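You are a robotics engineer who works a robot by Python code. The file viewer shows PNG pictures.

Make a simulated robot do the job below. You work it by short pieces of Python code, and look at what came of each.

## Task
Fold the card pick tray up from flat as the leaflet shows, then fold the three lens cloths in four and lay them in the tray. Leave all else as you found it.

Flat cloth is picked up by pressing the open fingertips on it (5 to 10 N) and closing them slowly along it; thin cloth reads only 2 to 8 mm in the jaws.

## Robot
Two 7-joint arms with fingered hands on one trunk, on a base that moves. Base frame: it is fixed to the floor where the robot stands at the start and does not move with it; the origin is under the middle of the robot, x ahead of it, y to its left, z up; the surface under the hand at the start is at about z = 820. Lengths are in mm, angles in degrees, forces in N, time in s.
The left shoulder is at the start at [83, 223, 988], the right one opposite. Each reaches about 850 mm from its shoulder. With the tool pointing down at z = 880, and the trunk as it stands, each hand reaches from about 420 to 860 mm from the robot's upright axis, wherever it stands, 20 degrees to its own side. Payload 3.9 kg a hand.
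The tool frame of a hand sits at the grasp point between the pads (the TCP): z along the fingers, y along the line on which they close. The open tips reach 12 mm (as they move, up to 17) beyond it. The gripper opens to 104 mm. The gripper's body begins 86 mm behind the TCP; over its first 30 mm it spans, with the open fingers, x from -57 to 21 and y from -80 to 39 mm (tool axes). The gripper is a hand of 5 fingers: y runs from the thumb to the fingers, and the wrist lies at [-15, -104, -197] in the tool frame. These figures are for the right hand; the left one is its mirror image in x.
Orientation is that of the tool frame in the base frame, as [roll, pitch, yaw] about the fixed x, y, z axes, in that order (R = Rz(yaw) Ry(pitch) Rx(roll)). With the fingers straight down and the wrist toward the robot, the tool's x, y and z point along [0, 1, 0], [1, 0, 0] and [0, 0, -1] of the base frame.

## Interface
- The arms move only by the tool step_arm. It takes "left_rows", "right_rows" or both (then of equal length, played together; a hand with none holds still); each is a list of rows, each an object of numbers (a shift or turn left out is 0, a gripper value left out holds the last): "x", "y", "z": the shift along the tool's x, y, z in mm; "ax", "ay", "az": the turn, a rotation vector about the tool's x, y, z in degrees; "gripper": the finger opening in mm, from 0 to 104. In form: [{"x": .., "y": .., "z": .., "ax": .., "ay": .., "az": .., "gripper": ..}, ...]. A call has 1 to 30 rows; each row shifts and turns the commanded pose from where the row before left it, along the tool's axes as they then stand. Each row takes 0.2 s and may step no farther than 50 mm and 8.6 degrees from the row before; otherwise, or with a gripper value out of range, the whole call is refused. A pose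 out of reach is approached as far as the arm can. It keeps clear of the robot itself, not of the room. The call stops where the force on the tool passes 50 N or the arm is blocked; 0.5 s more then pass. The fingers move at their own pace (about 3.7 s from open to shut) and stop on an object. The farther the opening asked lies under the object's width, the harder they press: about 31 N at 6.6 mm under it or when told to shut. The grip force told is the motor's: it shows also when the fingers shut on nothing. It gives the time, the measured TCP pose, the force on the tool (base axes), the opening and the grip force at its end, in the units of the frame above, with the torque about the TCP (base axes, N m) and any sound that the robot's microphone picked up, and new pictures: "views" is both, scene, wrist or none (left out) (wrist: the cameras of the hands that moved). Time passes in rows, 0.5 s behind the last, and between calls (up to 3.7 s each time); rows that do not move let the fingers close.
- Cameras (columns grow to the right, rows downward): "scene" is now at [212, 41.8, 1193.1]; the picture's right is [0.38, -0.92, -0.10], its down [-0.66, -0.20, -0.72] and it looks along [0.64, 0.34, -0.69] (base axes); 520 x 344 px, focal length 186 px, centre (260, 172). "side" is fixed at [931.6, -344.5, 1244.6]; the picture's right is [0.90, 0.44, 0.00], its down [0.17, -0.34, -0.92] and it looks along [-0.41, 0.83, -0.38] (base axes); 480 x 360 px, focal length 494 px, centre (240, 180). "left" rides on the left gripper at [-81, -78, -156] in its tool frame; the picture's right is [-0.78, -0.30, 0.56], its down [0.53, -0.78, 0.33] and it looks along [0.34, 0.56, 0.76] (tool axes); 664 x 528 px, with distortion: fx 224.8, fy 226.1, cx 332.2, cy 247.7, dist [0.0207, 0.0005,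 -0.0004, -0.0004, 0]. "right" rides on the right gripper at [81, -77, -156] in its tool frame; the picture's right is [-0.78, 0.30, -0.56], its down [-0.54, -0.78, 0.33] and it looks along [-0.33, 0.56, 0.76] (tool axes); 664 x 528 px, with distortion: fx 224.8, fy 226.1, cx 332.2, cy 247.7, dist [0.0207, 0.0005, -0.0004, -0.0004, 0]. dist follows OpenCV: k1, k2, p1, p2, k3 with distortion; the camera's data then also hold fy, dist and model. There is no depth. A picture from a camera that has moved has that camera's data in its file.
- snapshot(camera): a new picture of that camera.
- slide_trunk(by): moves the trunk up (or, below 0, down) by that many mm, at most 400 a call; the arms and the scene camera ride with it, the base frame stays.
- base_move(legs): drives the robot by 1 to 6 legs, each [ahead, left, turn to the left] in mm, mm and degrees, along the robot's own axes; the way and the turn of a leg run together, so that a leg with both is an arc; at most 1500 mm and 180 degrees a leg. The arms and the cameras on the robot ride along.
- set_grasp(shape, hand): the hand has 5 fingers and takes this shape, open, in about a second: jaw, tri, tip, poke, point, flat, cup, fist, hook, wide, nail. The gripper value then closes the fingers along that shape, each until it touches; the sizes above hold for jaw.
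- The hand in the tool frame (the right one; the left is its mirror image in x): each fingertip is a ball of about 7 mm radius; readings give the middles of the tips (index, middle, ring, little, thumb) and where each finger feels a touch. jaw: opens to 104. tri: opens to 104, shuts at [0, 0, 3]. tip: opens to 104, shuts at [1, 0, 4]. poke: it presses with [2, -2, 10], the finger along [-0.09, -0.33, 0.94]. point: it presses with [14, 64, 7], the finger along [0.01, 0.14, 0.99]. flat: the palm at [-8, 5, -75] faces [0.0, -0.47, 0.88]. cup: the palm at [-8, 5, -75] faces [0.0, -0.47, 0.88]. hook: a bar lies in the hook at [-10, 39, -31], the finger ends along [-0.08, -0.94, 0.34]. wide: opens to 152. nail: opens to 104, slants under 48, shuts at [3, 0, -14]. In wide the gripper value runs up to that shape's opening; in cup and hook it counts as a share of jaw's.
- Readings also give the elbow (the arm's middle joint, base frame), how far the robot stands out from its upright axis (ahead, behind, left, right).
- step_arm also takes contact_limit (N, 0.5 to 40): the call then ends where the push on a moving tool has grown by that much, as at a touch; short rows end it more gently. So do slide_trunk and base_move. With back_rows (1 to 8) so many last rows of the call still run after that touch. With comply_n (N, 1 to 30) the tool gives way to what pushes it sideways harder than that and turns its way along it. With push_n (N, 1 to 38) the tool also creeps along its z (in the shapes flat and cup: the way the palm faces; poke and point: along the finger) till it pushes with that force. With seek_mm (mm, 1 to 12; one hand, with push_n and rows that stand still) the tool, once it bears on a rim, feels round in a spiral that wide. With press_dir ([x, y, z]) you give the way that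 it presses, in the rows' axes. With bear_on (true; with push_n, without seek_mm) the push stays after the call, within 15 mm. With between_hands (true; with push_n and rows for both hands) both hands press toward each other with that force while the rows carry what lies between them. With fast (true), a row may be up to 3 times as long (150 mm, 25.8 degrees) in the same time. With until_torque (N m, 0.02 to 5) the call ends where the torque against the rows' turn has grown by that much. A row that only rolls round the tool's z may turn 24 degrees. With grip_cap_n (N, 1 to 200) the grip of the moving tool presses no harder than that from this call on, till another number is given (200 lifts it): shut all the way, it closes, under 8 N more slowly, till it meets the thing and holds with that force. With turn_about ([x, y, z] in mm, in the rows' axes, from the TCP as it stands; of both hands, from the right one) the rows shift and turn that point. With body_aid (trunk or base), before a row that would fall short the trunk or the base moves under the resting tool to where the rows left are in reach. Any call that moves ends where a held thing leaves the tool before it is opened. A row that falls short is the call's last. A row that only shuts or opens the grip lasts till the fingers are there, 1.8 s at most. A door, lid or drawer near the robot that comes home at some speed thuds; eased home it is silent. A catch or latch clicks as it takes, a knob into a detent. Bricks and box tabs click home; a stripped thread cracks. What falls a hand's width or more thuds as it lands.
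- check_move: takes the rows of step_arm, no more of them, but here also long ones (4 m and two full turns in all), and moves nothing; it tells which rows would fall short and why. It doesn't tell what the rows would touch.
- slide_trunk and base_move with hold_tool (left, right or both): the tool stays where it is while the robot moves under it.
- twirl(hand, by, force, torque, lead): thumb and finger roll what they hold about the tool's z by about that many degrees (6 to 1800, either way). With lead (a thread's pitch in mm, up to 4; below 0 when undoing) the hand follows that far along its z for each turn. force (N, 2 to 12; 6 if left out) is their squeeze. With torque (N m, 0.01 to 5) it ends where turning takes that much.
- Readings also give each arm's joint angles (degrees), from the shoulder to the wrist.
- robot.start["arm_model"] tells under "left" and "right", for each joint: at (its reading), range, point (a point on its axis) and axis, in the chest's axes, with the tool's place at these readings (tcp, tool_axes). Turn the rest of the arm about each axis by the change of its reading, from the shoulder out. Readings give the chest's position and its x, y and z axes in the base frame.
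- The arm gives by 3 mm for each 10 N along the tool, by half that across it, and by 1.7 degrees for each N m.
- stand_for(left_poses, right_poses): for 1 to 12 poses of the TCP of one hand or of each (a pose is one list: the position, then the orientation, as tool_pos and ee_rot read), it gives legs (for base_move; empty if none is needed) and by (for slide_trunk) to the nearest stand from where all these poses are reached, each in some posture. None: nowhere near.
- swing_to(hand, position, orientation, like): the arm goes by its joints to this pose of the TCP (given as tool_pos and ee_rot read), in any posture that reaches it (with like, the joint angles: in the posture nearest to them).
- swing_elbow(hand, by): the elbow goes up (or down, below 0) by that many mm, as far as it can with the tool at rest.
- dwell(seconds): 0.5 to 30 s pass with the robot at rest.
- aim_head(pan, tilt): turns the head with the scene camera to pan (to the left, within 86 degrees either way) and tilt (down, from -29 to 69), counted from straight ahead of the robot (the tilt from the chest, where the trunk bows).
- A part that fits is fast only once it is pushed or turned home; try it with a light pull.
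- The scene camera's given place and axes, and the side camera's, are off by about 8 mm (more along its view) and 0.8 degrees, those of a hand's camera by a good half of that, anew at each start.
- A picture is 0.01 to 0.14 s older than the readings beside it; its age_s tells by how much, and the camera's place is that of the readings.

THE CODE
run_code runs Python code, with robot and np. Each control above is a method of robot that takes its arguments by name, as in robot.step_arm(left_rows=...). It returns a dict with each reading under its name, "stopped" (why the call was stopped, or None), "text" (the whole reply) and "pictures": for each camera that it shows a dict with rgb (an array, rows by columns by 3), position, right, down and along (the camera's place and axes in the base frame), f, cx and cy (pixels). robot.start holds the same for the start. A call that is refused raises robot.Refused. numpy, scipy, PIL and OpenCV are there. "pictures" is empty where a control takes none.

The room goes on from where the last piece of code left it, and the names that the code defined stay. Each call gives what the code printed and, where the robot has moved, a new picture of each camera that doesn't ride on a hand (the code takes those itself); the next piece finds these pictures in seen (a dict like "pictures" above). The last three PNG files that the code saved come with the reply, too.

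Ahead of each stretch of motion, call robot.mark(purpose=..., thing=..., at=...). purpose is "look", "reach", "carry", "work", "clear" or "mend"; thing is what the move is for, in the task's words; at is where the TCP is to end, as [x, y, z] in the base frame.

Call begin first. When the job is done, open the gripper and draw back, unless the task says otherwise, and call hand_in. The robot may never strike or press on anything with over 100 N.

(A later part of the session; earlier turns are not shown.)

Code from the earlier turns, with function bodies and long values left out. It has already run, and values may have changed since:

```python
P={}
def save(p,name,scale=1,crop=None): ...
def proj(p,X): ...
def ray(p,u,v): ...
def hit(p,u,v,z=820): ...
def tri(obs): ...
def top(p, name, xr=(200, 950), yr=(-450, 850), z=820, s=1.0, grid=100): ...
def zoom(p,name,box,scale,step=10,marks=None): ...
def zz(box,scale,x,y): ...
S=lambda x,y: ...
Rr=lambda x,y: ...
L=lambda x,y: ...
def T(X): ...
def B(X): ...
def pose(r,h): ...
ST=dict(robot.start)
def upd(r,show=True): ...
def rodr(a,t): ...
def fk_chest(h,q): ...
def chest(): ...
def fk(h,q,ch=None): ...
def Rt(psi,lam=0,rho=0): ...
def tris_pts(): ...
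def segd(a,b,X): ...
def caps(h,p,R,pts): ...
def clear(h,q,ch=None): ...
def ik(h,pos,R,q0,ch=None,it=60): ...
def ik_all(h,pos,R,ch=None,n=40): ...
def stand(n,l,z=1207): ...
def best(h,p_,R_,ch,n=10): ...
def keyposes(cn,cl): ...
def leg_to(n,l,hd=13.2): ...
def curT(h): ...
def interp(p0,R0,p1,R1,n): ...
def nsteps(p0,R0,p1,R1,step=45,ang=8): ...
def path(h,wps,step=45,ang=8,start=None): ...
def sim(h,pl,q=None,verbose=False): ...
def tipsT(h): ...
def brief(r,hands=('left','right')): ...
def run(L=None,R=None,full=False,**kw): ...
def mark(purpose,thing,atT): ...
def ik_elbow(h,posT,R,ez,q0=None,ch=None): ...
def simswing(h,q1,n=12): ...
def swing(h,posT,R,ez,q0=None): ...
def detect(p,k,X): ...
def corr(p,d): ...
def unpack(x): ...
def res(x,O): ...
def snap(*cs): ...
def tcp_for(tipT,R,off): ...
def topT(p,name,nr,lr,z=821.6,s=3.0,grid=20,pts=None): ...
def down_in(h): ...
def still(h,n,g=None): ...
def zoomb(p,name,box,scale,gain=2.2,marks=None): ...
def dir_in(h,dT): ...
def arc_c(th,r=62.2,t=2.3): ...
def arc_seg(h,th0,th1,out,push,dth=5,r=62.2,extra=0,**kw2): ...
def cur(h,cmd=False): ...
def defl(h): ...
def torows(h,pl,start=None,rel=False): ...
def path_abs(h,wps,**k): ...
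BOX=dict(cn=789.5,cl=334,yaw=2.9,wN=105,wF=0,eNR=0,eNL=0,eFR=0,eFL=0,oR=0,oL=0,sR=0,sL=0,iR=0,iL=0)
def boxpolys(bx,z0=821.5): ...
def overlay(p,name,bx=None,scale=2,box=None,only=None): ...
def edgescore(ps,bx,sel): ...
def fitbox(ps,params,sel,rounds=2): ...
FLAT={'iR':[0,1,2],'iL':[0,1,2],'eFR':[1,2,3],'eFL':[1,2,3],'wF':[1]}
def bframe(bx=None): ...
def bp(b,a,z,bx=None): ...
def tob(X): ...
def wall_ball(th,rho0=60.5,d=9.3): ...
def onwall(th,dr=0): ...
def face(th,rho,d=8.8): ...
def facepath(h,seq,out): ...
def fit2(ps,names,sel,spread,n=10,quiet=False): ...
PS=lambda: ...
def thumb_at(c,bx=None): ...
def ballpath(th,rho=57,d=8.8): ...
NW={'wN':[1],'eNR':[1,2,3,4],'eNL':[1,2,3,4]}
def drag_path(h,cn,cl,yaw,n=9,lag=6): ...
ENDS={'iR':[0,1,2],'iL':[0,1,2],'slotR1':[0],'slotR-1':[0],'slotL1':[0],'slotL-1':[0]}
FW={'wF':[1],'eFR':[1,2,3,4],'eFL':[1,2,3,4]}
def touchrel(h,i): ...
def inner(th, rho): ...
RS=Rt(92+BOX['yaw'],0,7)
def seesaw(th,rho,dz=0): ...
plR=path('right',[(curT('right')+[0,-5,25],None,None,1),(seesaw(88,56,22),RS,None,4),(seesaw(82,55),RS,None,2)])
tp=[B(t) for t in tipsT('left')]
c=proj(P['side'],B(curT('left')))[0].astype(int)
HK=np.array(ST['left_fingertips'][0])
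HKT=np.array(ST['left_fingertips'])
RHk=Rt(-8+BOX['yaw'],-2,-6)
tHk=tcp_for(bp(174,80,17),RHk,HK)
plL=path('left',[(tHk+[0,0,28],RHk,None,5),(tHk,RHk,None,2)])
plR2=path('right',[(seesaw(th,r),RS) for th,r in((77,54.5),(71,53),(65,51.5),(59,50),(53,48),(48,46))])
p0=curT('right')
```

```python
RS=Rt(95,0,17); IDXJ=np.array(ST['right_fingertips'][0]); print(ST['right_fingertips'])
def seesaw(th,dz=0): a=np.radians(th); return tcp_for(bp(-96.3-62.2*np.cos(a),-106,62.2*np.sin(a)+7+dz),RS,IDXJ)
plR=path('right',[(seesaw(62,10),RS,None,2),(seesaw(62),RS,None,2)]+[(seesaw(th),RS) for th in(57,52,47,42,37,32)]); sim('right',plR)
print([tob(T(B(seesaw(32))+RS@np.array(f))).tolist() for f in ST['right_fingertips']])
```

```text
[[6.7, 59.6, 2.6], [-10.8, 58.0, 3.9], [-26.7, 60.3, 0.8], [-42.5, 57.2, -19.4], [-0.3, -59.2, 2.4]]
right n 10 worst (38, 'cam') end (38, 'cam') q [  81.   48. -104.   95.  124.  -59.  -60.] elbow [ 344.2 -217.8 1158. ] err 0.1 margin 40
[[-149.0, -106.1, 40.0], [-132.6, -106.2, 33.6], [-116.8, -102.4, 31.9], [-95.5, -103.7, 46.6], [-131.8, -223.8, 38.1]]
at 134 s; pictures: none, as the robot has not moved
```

```python
mark('work','card pick tray, tip it by the near wall',seesaw(32))
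run(R=plR)
snap('left','right','side')
overlay(P['side'],'c.png',scale=4.5,box=(90,140,340,330)); overlay(P['left'],'a.png',scale=1.6); overlay(P['right'],'b.png',scale=1.6)
```

```text
t 137.1 stopped: None {'right_touch': [[7.9, 53.7, 10.2], None, None, None, None]}
right TCP [463.3  80.1 862.4] F [ 0.7 -0.2  0.8] w 101.4 gf 0.0 idx [452.9 130.6 859.4] thumb [467.9  21.1 859.7] q [81.0, 48.0, -104.0, 95.0, 125.0, -59.0, -60.0] elb [ 341.5 -216.7 1160. ] clr (38, 'cam')
{'right_touch': [[7.9, 53.7, 10.2], None, None, None, None], "right joints allow a turn about the tool's z of": [200.0, -130.0]}
at 137 s; pictures: scene, side, c.png, a.png, b.png
```

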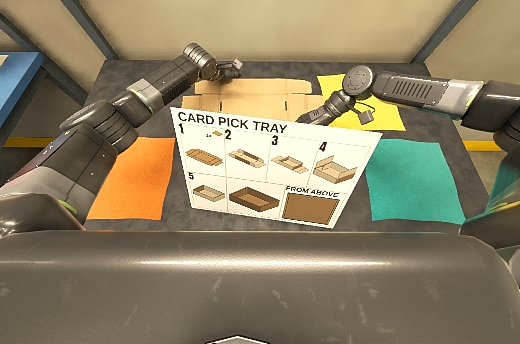

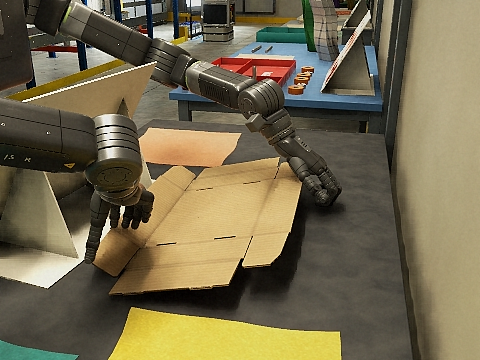

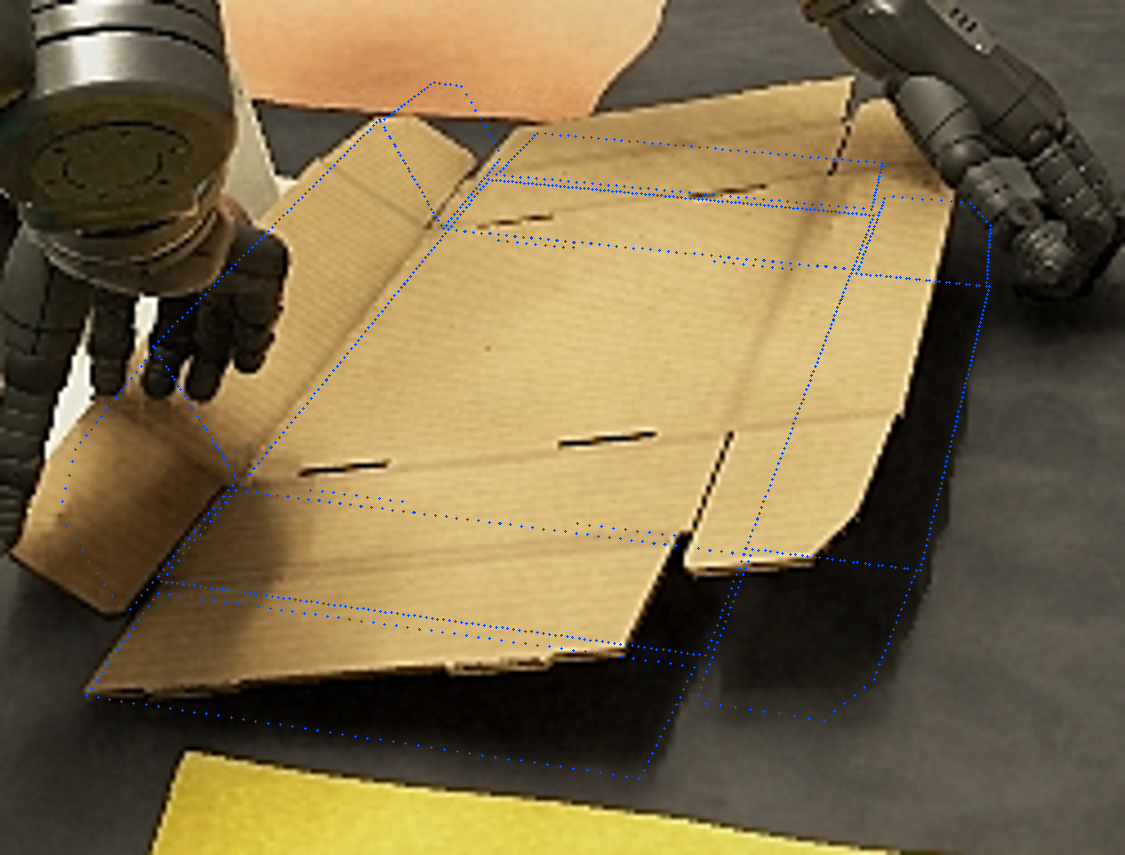

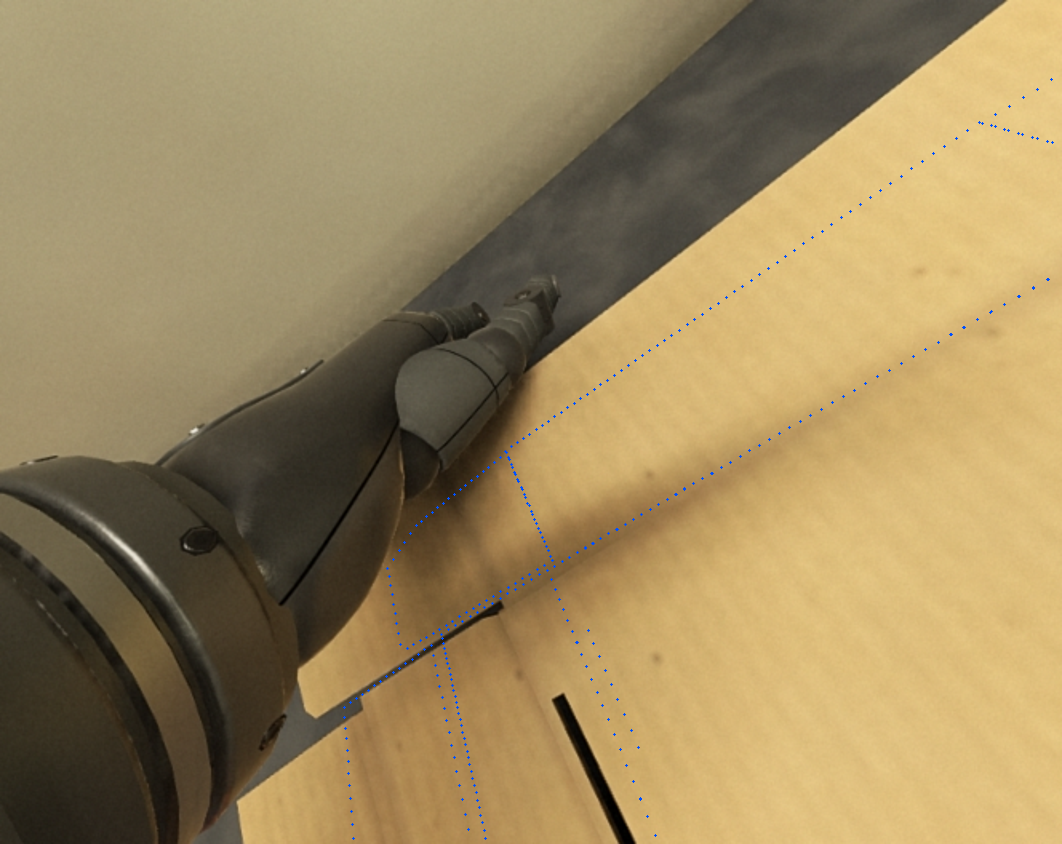

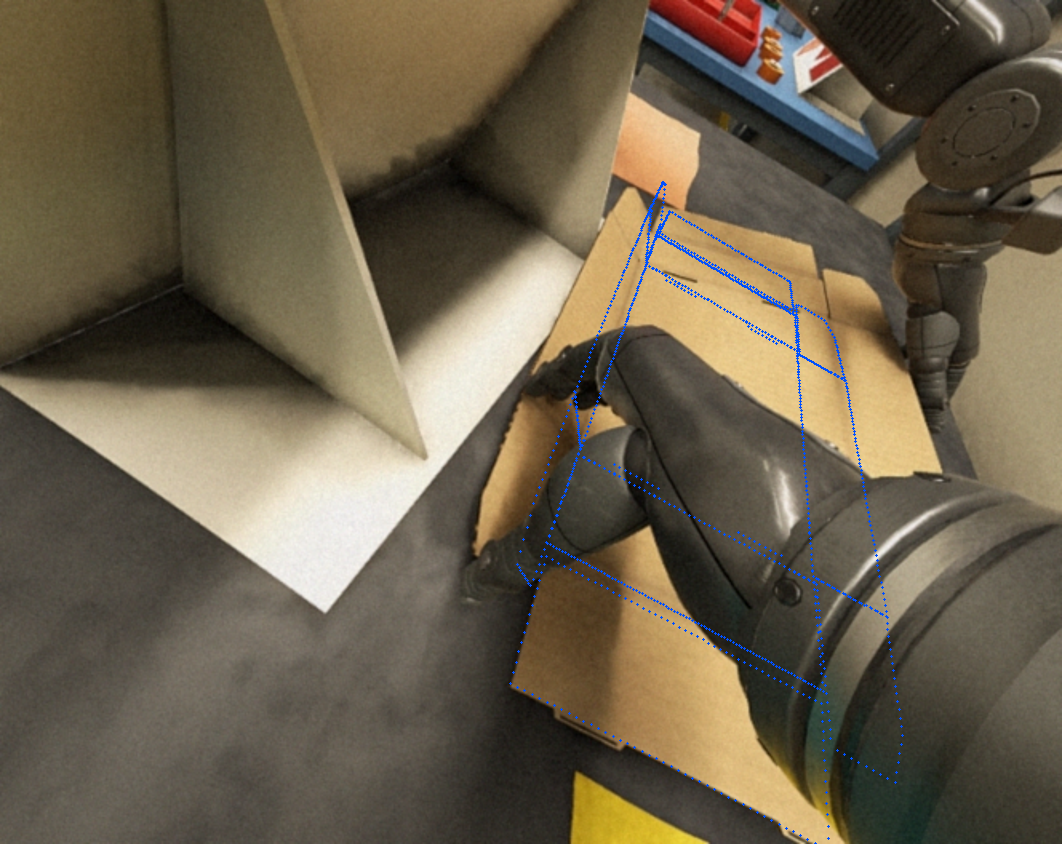

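```python
_bp0=boxpolys
def boxpolys(bx,z0=821.5):
    out=_bp0(bx,z0); t=bx.get('tip',0)
    if t:
        C,Bv,Av=bframe(bx); H=C-96.3*Bv; Rm=rodr(Av,-np.radians(t)); out={k:[H+Rm@(p-H) for p in v] for k,v in out.items()}
    return out
BOX['tip']=11; fit2(PS(),['cn','cl','yaw','tip'],FLAT,[4,3,1.5,3],8)
print(tob(boxpolys(BOX)['wF'][1]),[tob(t).tolist() for t in tipsT('left')])
C,Bv,Av=bframe(); d=tob(tipsT('left')[0])[0]-141; pL=curT('left')
mark('reach','card pick tray, far long wall',pL-d*Bv)
plL=path('left',[(pL-(d-16)*Bv,None,None,3),(None,None,None,1),(pL-d*Bv,None,None,3)])
plR=path('right',[(seesaw(36.5),RS,None,3)])
run(L=plL,R=plR)
snap('left','right','side'); BOX['tip']=7; fit2(PS(),['cn','cl','yaw','tip'],FLAT,[4,3,1.5,3],6)
print(tob(boxpolys(BOX)['wF'][1]),[tob(t).tolist() for t in tipsT('left')])
overlay(P['side'],'c.png',scale=4.5,box=(90,140,360,330))
```

```text
{'cn': 595.49, 'cl': 245.95, 'yaw': 1.16, 'tip': 13.82} 15166
[151.1 119.5  60.9] [[184.3, 91.9, 16.4], [188.9, 107.7, 9.7], [185.6, 127.6, 11.4], [178.8, 149.3, 24.8], [195.1, 51.9, 44.6]]
t 139.1 stopped: None {'left_touch': [None, None, None, [48.3, 32.9, -41.7], [-48.2, 47.4, -34.7]], 'right_touch': [[10.2, 54.9, 11.0], None, None, None, None]}
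left TCP [701.7 350.3 822.3] F [1.9 1.  0.7] w 39.8 gf 0.0 idx [735.1 341.1 838.1] thumb [747.5 302.  866.9] q [58.0, 26.0, -69.0, 73.0, 41.0, -56.0, 46.0] elb [ 373.2  588.3 1050. ] clr (55, 'fore')
right TCP [463.4  79.2 866.2] F [0.2 0.5 2.1] w 101.4 gf 0.0 idx [452.2 128.6 863.3] thumb [467.6  19.7 863.7] q [81.0, 48.0, -104.0, 94.0, 125.0, -60.0, -60.0] elb [ 342.5 -216.9 1162. ] clr (38, 'cam')
{'left_touch': [None, None, None, [48.3, 32.9, -41.7], [-48.2, 47.4, -34.7]], 'right_touch': [[10.2, 54.9, 11.0], None, None, None, None], "left joints allow a turn about the tool's z of": [70.0, -90.0], "right joints allow a turn about the tool's z of": [200.0, -130.0]}
{'cn': 590.21, 'cl': 245.75, 'yaw': 1.52, 'tip': 8.55} 13932
[155.7 119.5  37.9] [[147.4, 91.5, 16.6], [152.0, 107.3, 9.9], [148.8, 127.1, 11.6], [142.4, 148.2, 23.9], [158.7, 52.1, 45.4]]
at 139 s; pictures: scene, side, c.png
```

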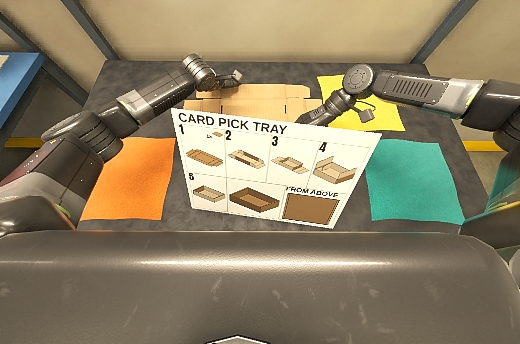

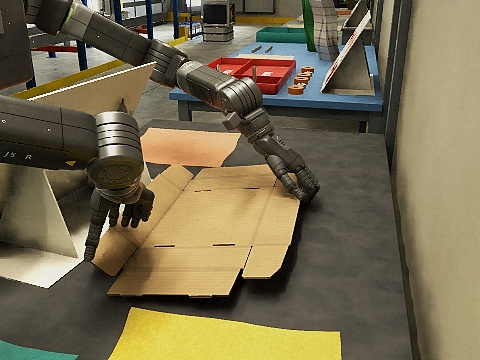

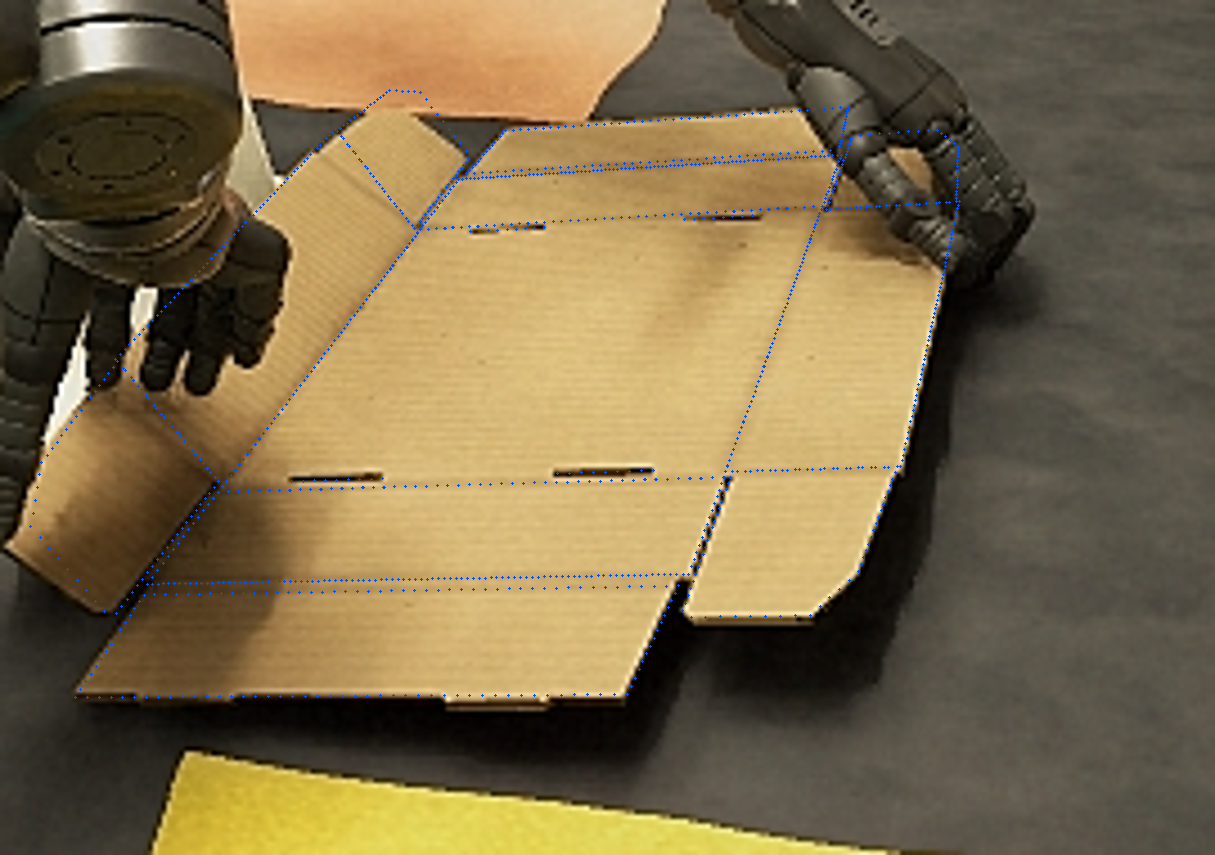

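```python
BOX['tip']=0; C,Bv,Av=bframe()
RHr=Rt(84,-1.5,-4); tHr=tcp_for(bp(-10,42,8),RHr,IDXJ); pR=curT('right')
plR=path('right',[(seesaw(45),RS,None,2),(seesaw(56,10),RS,None,2),(pR+[60,40,45],Rt(92,0,10),None,2),(tHr+[0,0,35],RHr,None,3),(tHr+[0,0,16],RHr,None,1)]); sim('right',plR)
pL=curT('left'); plL=still('left',4)+path('left',[(pL-4*Bv,None,None,2)])
mark('reach','card pick tray, floor',tHr)
run(L=plL,R=plR)
snap('left','right','side'); BOX['tip']=6; fit2(PS(),['cn','cl','yaw','tip'],FLAT,[4,3,1.5,3],6)
print(tob(boxpolys(BOX)['wF'][1]),[tob(t).tolist() for t in tipsT('left')])
if tob(tipsT('left')[0])[0]<150 and BOX['tip']>3:
    mark('work','card pick tray, hold the floor down',tHr)
    run(R=path('right',[(tHr+[0,-2,0],RHr,None,5),(None,None,None,6)]),push_n=28,press_dir=down_in('right'),bear_on=True)
    BOX['tip']=0; snap('left','right','side'); fit2(PS(),['cn','cl','yaw'],ENDS,[4,3,1.5],6); BOX['wF']=25; fit2(PS(),['wF','eFL'],FW,[15,15],4)
    print(T(ST['left_wrist_force']),[tob(t).tolist() for t in tipsT('left')])
overlay(P['side'],'c.png',scale=4.5,box=(90,140,360,330)); overlay(P['left'],'a.png',scale=1.6)
```

```text
right n 10 worst (37, 'cam') end (58, 'fore') q [  85.   25. -110.   85.  104.  -34.  -36.] elbow [ 418.1 -107.8 1168. ] err 0.1 margin 37
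t 141.6 stopped: None {}
left TCP [697.4 349.8 821.9] F [0.6 0.4 0.3] w 39.8 gf 0.0 idx [730.8 340.6 837.7] thumb [743.2 301.5 866.5] q [58.0, 26.0, -69.0, 75.0, 40.0, -56.0, 47.0] elb [ 371.7  590.7 1049. ] clr (54, 'fore')
right TCP [579.2 227.9 850.4] F [ 0.3 -0.2 -0.1] w 103.7 gf 0.1 idx [579.1 286.5 844.8] thumb [573.9 169.5 850.6] q [85.0, 25.0, -110.0, 85.0, 104.0, -34.0, -36.0] elb [ 416.8 -106.  1169. ] clr (59, 'fore')
{"left joints allow a turn about the tool's z of": [80.0, -90.0], "right joints allow a turn about the tool's z of": [10.0, -130.0]}
{'cn': 584.24, 'cl': 244.7, 'yaw': 1.88, 'tip': 8.03} 12411
[156.  119.5  35.6] [[149.6, 91.0, 16.2], [154.3, 106.7, 9.5], [151.3, 126.6, 11.2], [144.2, 148.2, 24.6], [160.7, 51.6, 45.0]]
t 144.3 stopped: None {'left_mean force': [-0.22, 1.48, -6.8], 'left_touch': [[-8.8, 31.1, -20.8], None, None, [43.9, 19.7, -34.2], None], 'right_mean force': [-2.25, -5.54, 28.06], 'right_touch': [None, [-7.2, 61.3, 11.8], None, None, [1.2, -60.3, 8.1]]}
right TCP [580.7 228.7 831.7] F [-4.4 -6.  29.7] w 101.9 gf 0.1 idx [580.8 288.3 830.7] thumb [574.3 168.8 828.8] q [81.0, 26.0, -108.0, 83.0, 104.0, -31.0, -40.0] elb [ 411.5 -110.9 1147. ] clr (45, 'fore')
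{'left_mean force': [-0.22, 1.48, -6.8], 'left_touch': [[-8.8, 31.1, -20.8], None, None, [43.9, 19.7, -34.2], None], 'right_mean force': [-2.25, -5.54, 28.06], 'right_still pressing with': 28, 'right_touch': [None, [-7.2, 61.3, 11.8], None, None, [1.2, -60.3, 8.1]], "right joints allow a turn about the tool's z of": [0.0, -100.0]}
{'cn': 584.16, 'cl': 246.83, 'yaw': 1.72} 8871
{'wF': 25.46, 'eFL': 17.64} 6231
[ 0.6  2.1 -6.6] [[147.2, 89.8, 16.2], [153.3, 106.1, 6.7], [149.5, 125.2, 10.0], [142.8, 145.9, 22.8], [159.3, 50.2, 43.9]]
at 144 s; pictures: scene, side, c.png, a.png
```

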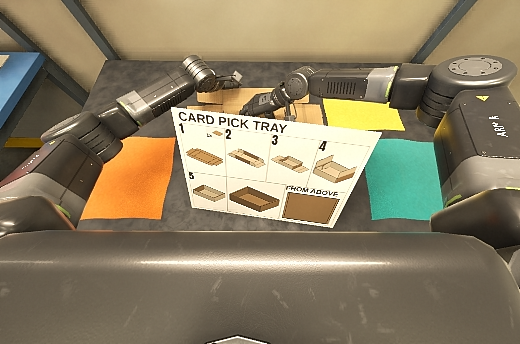

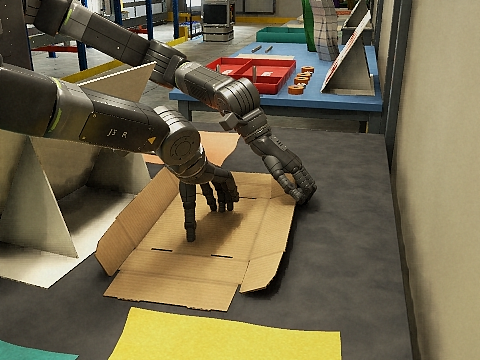

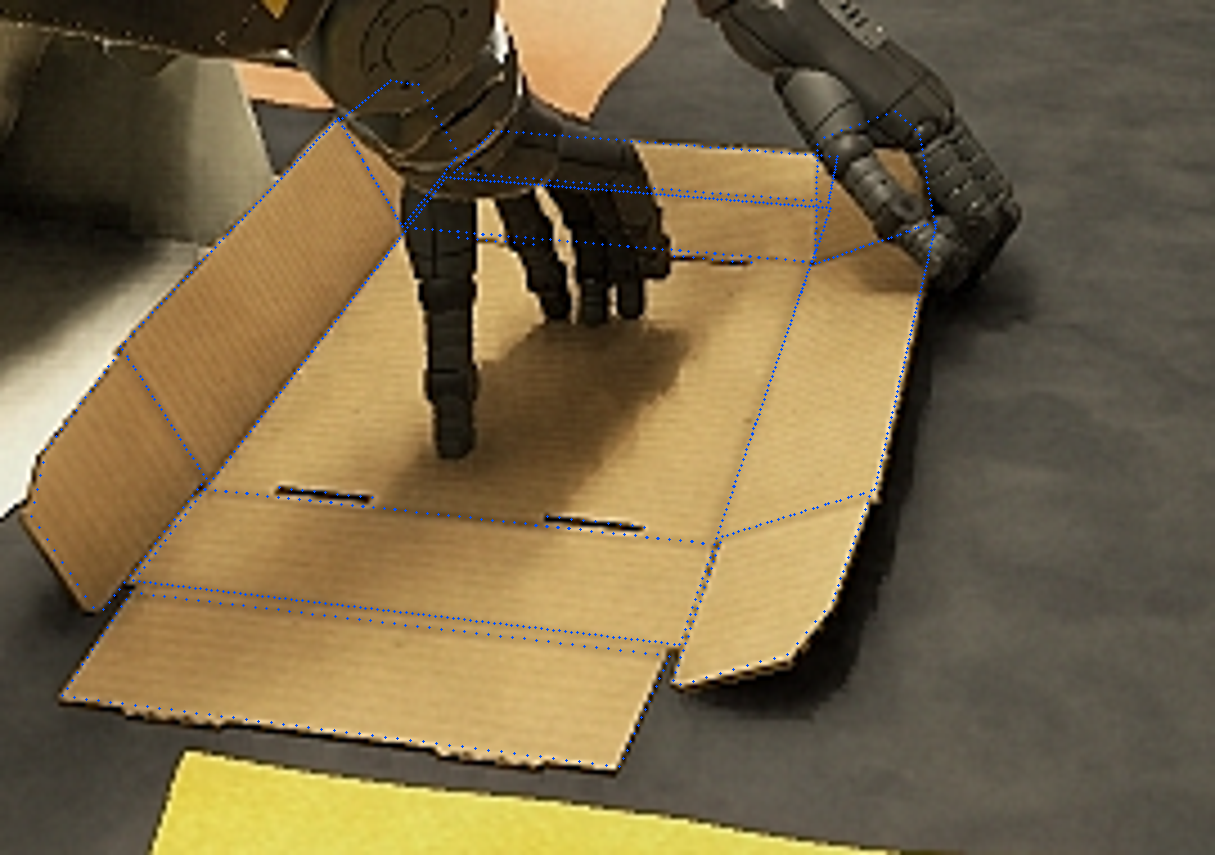

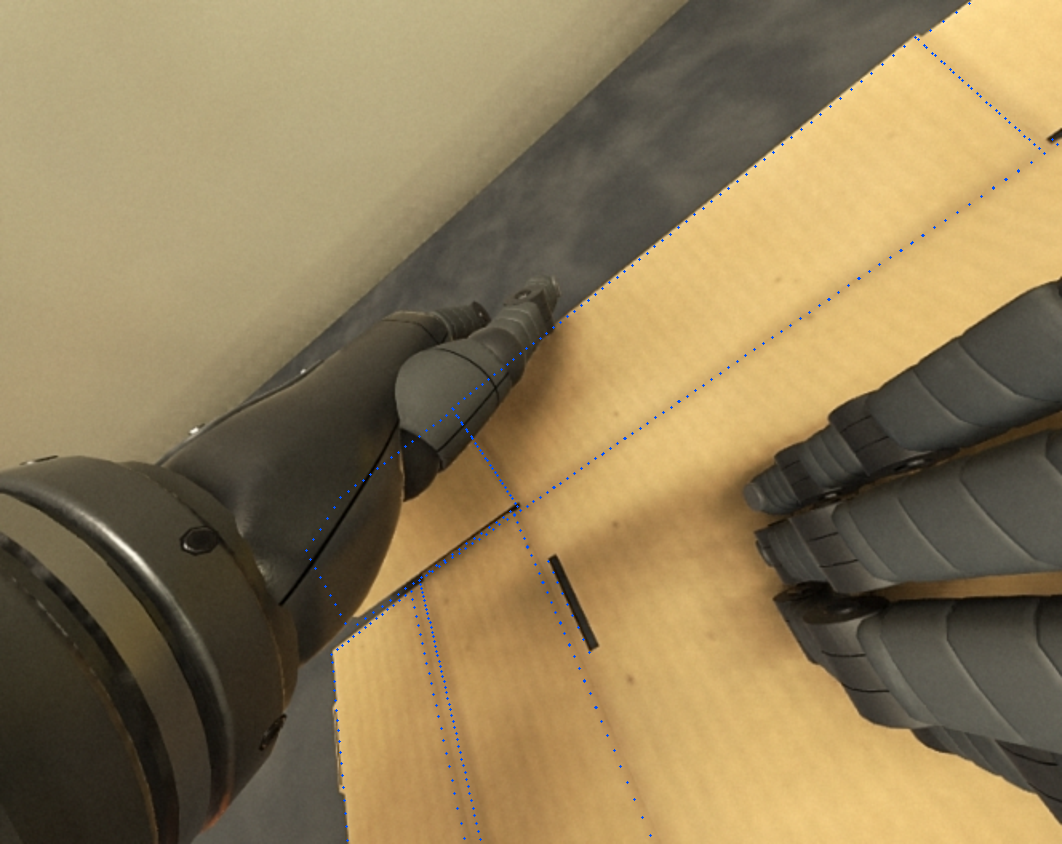

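```python
C,Bv,Av=bframe()
seq=[(th,53-8*np.radians(th-25.5),8.0) for th in(25.5,31,37,44,51,58,65,72,79,86,93,100)]
plL=facepath('left',seq,Bv); sim('left',plL)
mark('work','card pick tray, far long wall',T(plL[-1][0]))
run(L=plL)
print([tob(t).tolist() for t in tipsT('left')],[tob(t).tolist() for t in tipsT('right')])
snap('left','right','side'); fit2(PS(),['cn','cl','yaw'],ENDS,[4,3,1.5],6); BOX.update(wF=100,eFL=8); fit2(PS(),['wF','eFL'],FW,[12,12],4)
overlay(P['side'],'c.png',scale=4.5,box=(90,100,360,330)); overlay(P['right'],'a.png',scale=1.6)
```

```text
left n 11 worst (34, 'fore') end (34, 'fore') q [ 56.  33. -69.  91.  38. -64.  55.] elbow [ 351.7  621.3 1051.7] err 0.1 margin 51
t 147.1 stopped: None {'left_touch': [[-11.3, 29.3, -13.5], None, None, [46.7, 15.1, -30.5], None], 'right_touch': [None, [-6.5, 61.9, 10.4], None, None, [0.9, -60.6, 8.1]]}
left TCP [647.7 348.1 853.3] F [ 5.6  1.6 -1.5] w 39.8 gf 0.0 idx [679.7 338.  869.2] thumb [693.5 300.  898.1] q [56.0, 33.0, -68.0, 91.0, 38.0, -64.0, 54.0] elb [ 353.5  622.7 1050. ] clr (32, 'fore')
{'left_touch': [[-11.3, 29.3, -13.5], None, None, [46.7, 15.1, -30.5], None], 'right_still pressing with': 28, 'right_touch': [None, [-6.5, 61.9, 10.4], None, None, [0.9, -60.6, 8.1]], "left joints allow a turn about the tool's z of": [110.0, -120.0]}
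[[98.2, 88.3, 47.7], [105.0, 105.8, 39.5], [101.0, 124.9, 42.7], [94.3, 146.5, 57.3], [110.9, 49.9, 76.6]] [[-2.5, 41.3, 8.7], [14.6, 37.7, 8.5], [30.3, 37.8, 13.1], [43.5, 32.4, 34.6], [-12.0, -77.3, 6.1]]
{'cn': 584.5, 'cl': 246.91, 'yaw': 1.72} 8599
{'wF': 93.43, 'eFL': 10.79} 5344
at 147 s; pictures: scene, side, c.png, a.png
```

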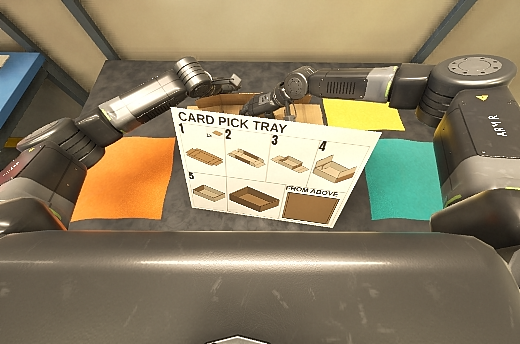

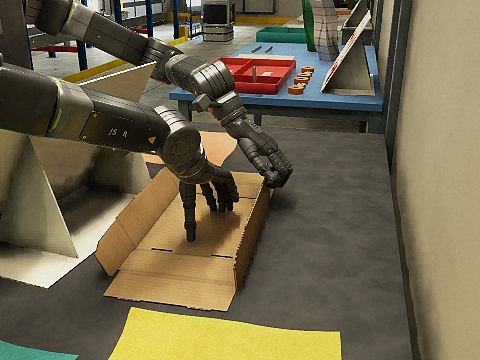

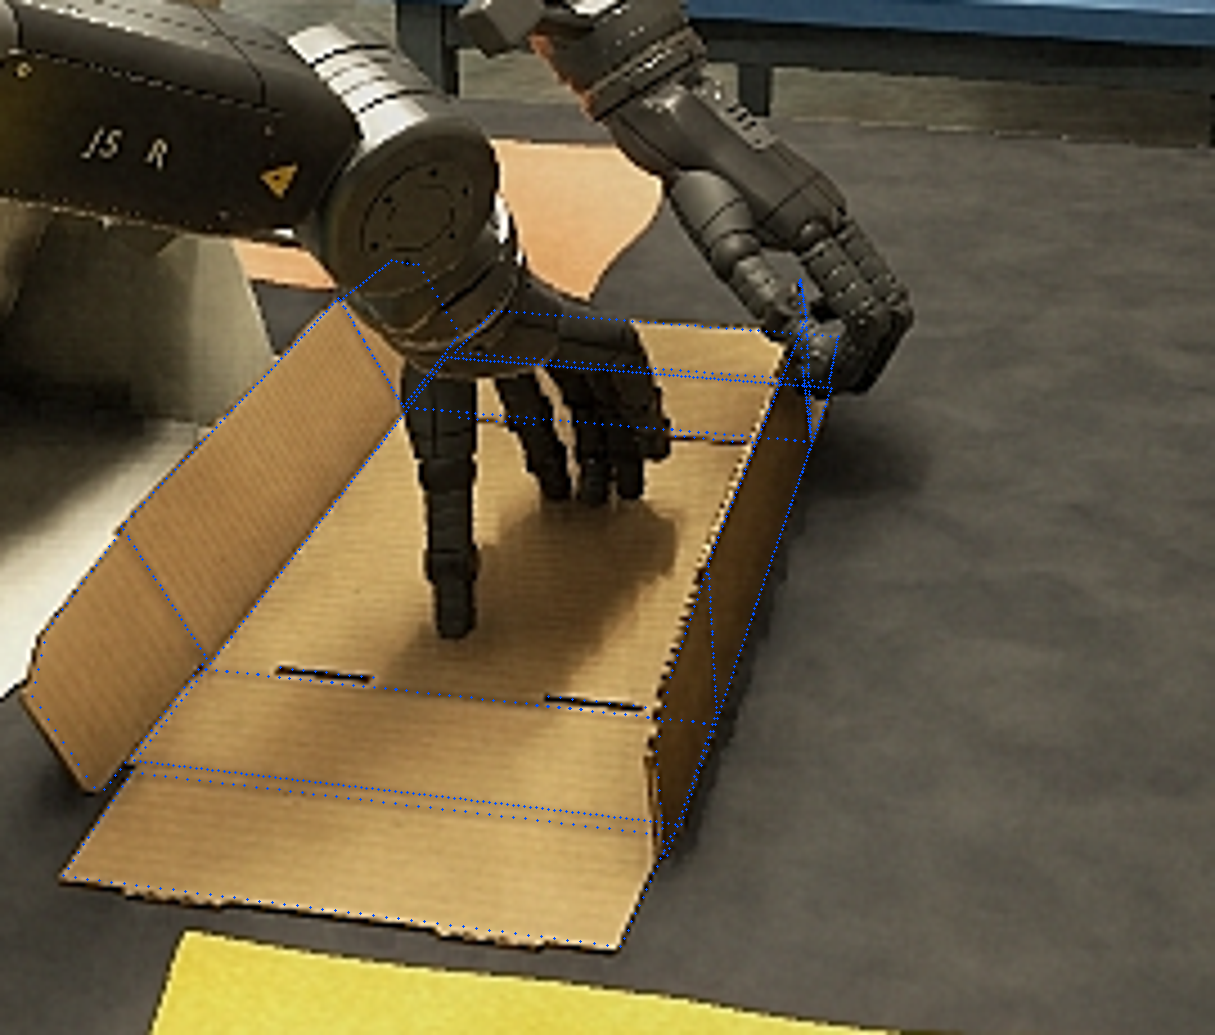

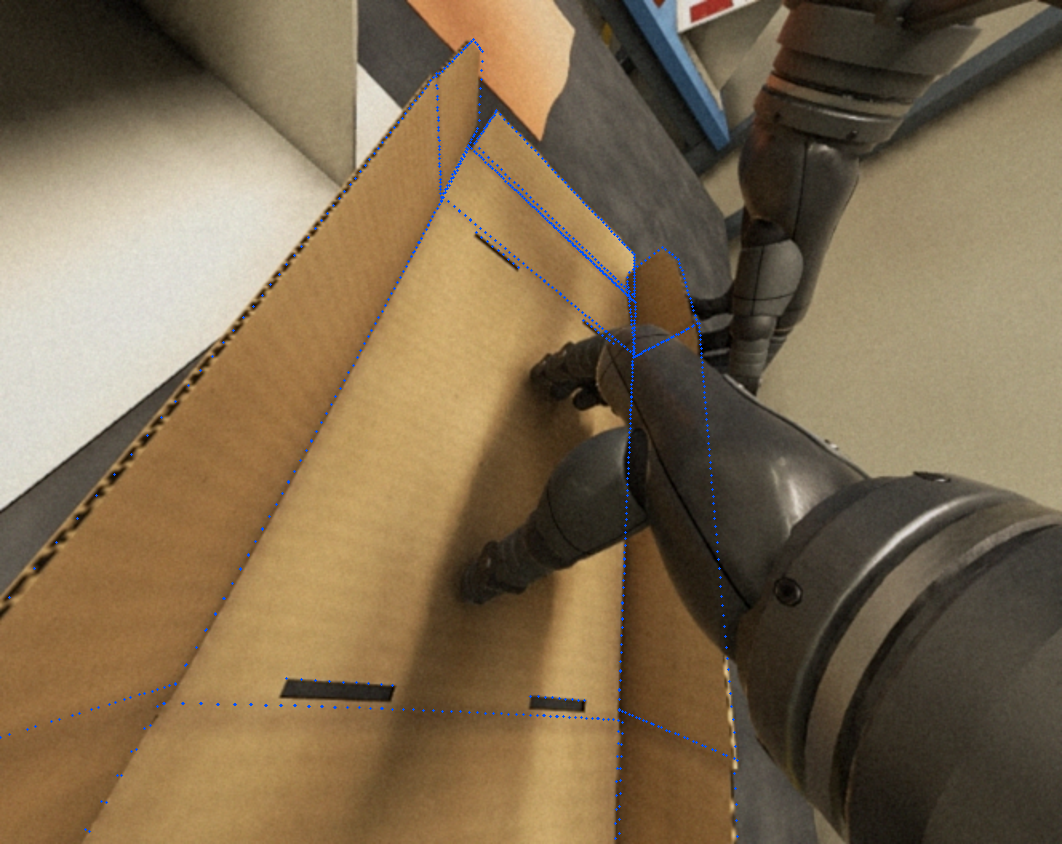

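```python
C,Bv,Av=bframe()
tip=tipsT('right')[1]; off=np.array(ST['right_fingertips'][1]); R1=Rt(84,-1.5,-15); t1=tcp_for(tip,R1,off)
plR=path('right',[(t1+[0,0,1.5],R1,None,4)]); sim('right',plR)
tipL=tipsT('left')[0]; offL=np.array(ST['left_fingertips'][0]); c0=face(97,46,8); w=[]
ths=[97,101,106,112,118,124,130,135,139]
for i,th in enumerate(ths[1:]):
    c=face(th,46-8*np.radians(th-97),8)-c0; R_=Rt(-8+2.9-min(18,3*(i+1)),-2,-6)
    w.append((tcp_for(tipL+Bv*c[0]+[0,0,c[1]],R_,offL),R_))
plL=still('left',1)+path('left',w); sim('left',plL)
mark('work','card pick tray, far long wall',w[-1][0])
run(L=plL,R=plR)
run(L=still('left',15),push_n=11,press_dir=dir_in('left',-0.6*Bv+[0,0,-0.8]))
print([tob(t).tolist() for t in tipsT('left')],[tob(t).tolist() for t in tipsT('right')],T(ST['right_wrist_force']))
snap('left','right','side'); fit2(PS(),['cn','cl','yaw'],ENDS,[4,3,1.5],6); BOX.update(wF=135,eFL=-5,eFR=-5); fit2(PS(),['wF','eFL','eFR'],FW,[12,12,12],6)
overlay(P['side'],'c.png',scale=4.5,box=(90,100,360,330)); overlay(P['right'],'a.png',scale=1.6)
```

```text
right n 4 worst (46, 'fore') end (48, 'fore') q [  88.   24. -118.   91.   80.  -23.  -16.] elbow [ 417.4 -106.1 1179. ] err 0.1 margin 29
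left n 9 worst (33, 'fore') end (51, 'fore') q [ 56.  38. -70.  92.  50. -55.  33.] elbow [ 338.7  644.3 1058.8] err 0.0 margin 52
t 149.5 stopped: None {'left_touch': [[-12.3, 24.2, -10.9], None, None, None, None], 'right_touch': [[10.5, 64.9, 6.9], [-7.4, 63.7, 11.9], None, None, None]}
left TCP [625.8 354.6 842.8] F [ 4.  -0.   3.4] w 39.3 gf 0.2 idx [650.5 336.9 860.3] thumb [654.5 294.5 887.5] q [57.0, 38.0, -70.0, 92.0, 50.0, -54.0, 33.0] elb [ 341.8  647.  1060. ] clr (49, 'fore')
right TCP [578.1 230.2 832.2] F [-3.7 -4.9 25. ] w 94.9 gf 0.1 idx [579.  290.4 828.3] thumb [571.7 171.8 831.9] q [87.0, 24.0, -118.0, 91.0, 81.0, -22.0, -17.0] elb [ 418.  -105.2 1177. ] clr (46, 'fore')
{'left_touch': [[-12.3, 24.2, -10.9], None, None, None, None], 'right_touch': [[10.5, 64.9, 6.9], [-7.4, 63.7, 11.9], None, None, None], "left joints allow a turn about the tool's z of": [100.0, -150.0], "right joints allow a turn about the tool's z of": [0.0, 0.0]}
t 152.8 stopped: None {'left_mean force': [3.87, 2.86, 8.5], 'left_touch': [[-11.0, 29.1, -9.6], None, None, None, None], 'right_mean force': [-2.13, -1.93, 24.8], 'right_touch': [[9.6, 63.0, 8.2], None, None, None, None]}
left TCP [622.6 356.2 840.5] F [5.5 2.4 9.7] w 39.8 gf 0.1 idx [651.3 337.3 857.7] thumb [650.9 296.6 886. ] q [56.0, 38.0, -70.0, 93.0, 49.0, -54.0, 34.0] elb [ 338.3  649.9 1057. ] clr (49, 'fore')
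{'left_mean force': [3.87, 2.86, 8.5], 'left_touch': [[-11.0, 29.1, -9.6], None, None, None, None], 'right_mean force': [-2.13, -1.93, 24.8], 'right_touch': [[9.6, 63.0, 8.2], None, None, None, None], "left joints allow a turn about the tool's z of": [110.0, -150.0]}
[[69.5, 88.3, 36.2], [79.7, 102.6, 27.2], [81.9, 122.1, 30.4], [82.8, 144.7, 43.2], [67.9, 47.7, 64.5]] [[-4.3, 43.0, 6.8], [12.8, 42.3, 9.8], [27.0, 42.0, 17.0], [36.7, 37.7, 40.5], [-13.9, -73.0, 10.9]] [-1.9 -1.2 24.9]
{'cn': 581.36, 'cl': 246.18, 'yaw': 2.39} 8199
{'wF': 137.86, 'eFL': -3.19, 'eFR': -2.62} 4824
at 153 s; pictures: scene, side, c.png, a.png
```

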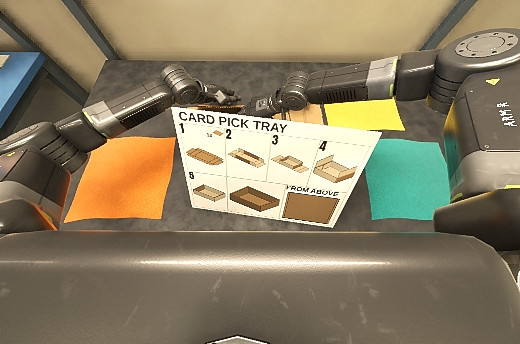

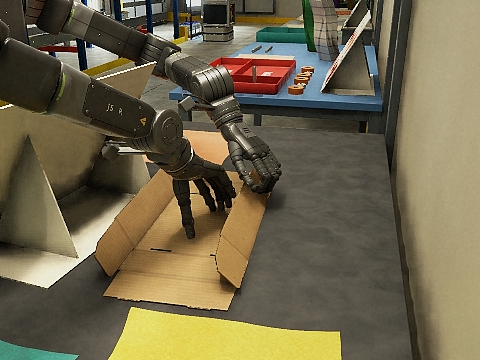

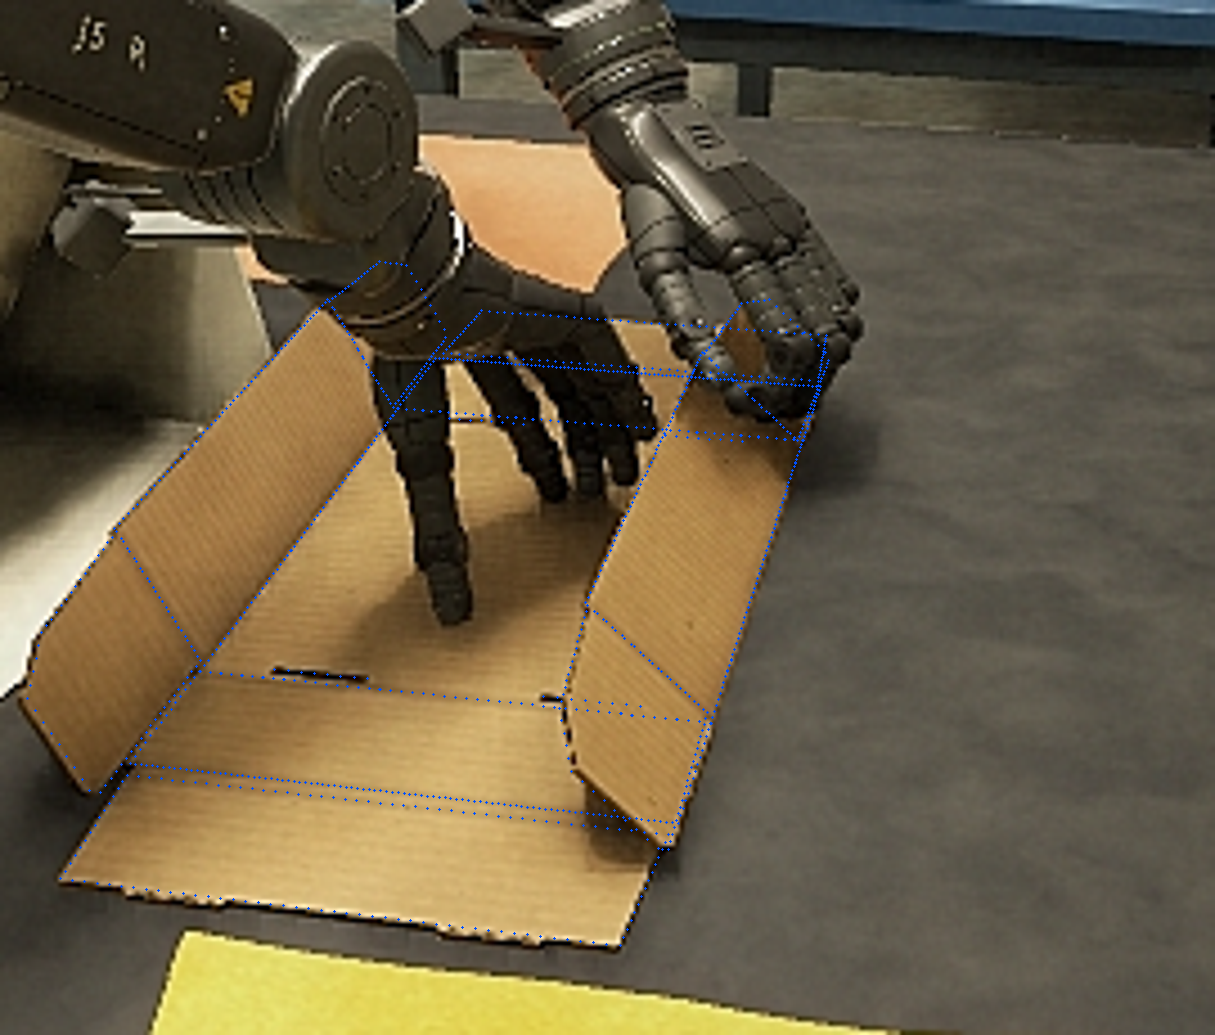

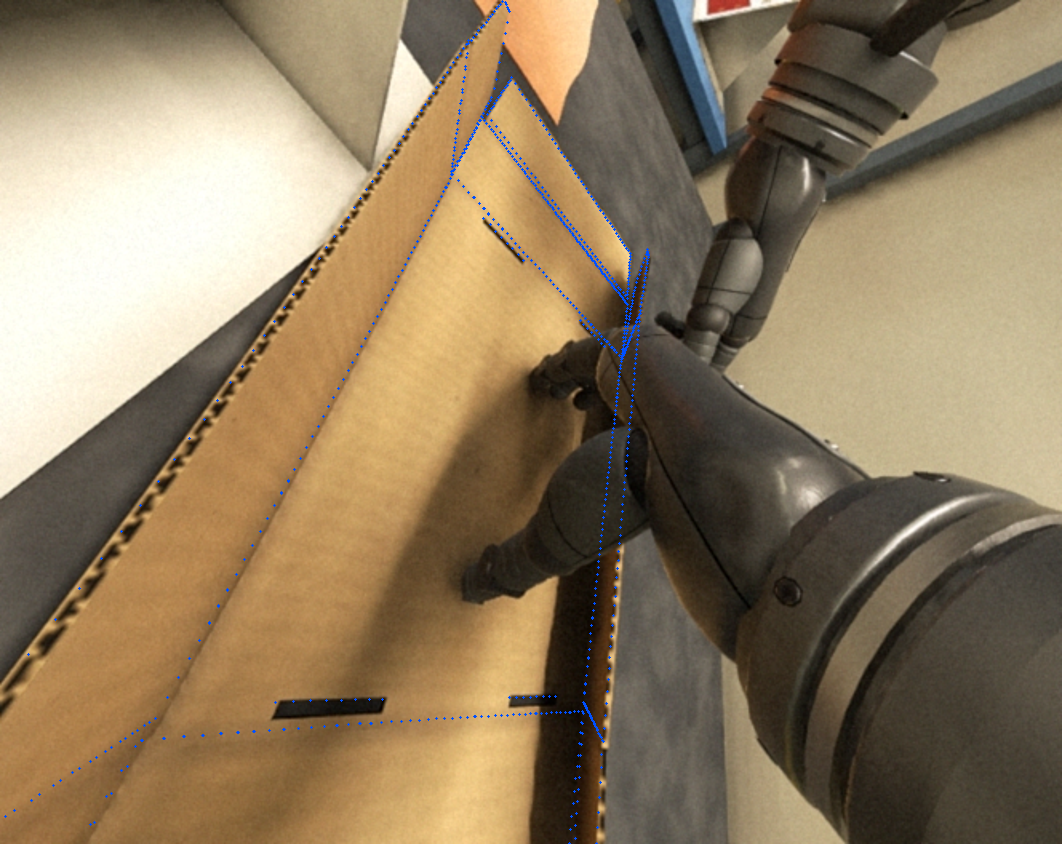

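```python
r=upd(robot.dwell(seconds=8),False); print(T(ST['left_wrist_force']))
C,Bv,Av=bframe(); p0=curT('left')
plL=path('left',[(p0+10*Bv+[0,0,10],None,None,1),(p0+28*Bv+[0,0,22],None,None,2),(p0+52*Bv+10*Av+[0,0,36],None,None,2),(p0+60*Bv+50*Av+[0,0,70],Rt(-35,0,0),None,2)]); sim('left',plL)
mark('clear','card pick tray, far long wall',T(plL[-1][0]))
run(L=plL)
snap('left','right','side'); fit2(PS(),['cn','cl','yaw'],ENDS,[4,3,1.5],6); BOX.update(wF=78,eFL=0,eFR=0); fit2(PS(),['wF','eFL','eFR'],FW,[14,6,6],8); fit2(PS(),['wN'],NW,[10],2)
overlay(P['side'],'c.png',scale=4.5,box=(90,100,360,330)); overlay(P['left'],'a.png',scale=1.6)
```

```text
[5.3 2.1 9.7]
left n 7 worst (51, 'fore') end (99, 'cam') q [ 66.  40. -68.  82.  68. -55.   5.] elbow [ 354.8  654.1 1103.3] err 0.1 margin 60
t 165.4 stopped: None {'right_touch': [[9.7, 62.7, 7.5], None, None, None, None]}
left TCP [678.4 407.3 899.1] F [ 0.4  0.  -0.1] w 39.8 gf 0.1 idx [701.6 381.6 914.9] thumb [690.9 339.2 939.4] q [65.0, 39.0, -68.0, 82.0, 67.0, -56.0, 4.0] elb [ 358.2  651.4 1096. ] clr (99, 'fore')
{'right_touch': [[9.7, 62.7, 7.5], None, None, None, None], "left joints allow a turn about the tool's z of": [70.0, -150.0]}
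{'cn': 581.34, 'cl': 246.13, 'yaw': 2.43} 9819
{'wF': 79.41, 'eFL': 2.83, 'eFR': 0.75} 7119
{'wN': 60.52} 4063
at 165 s; pictures: scene, side, c.png, a.png
```

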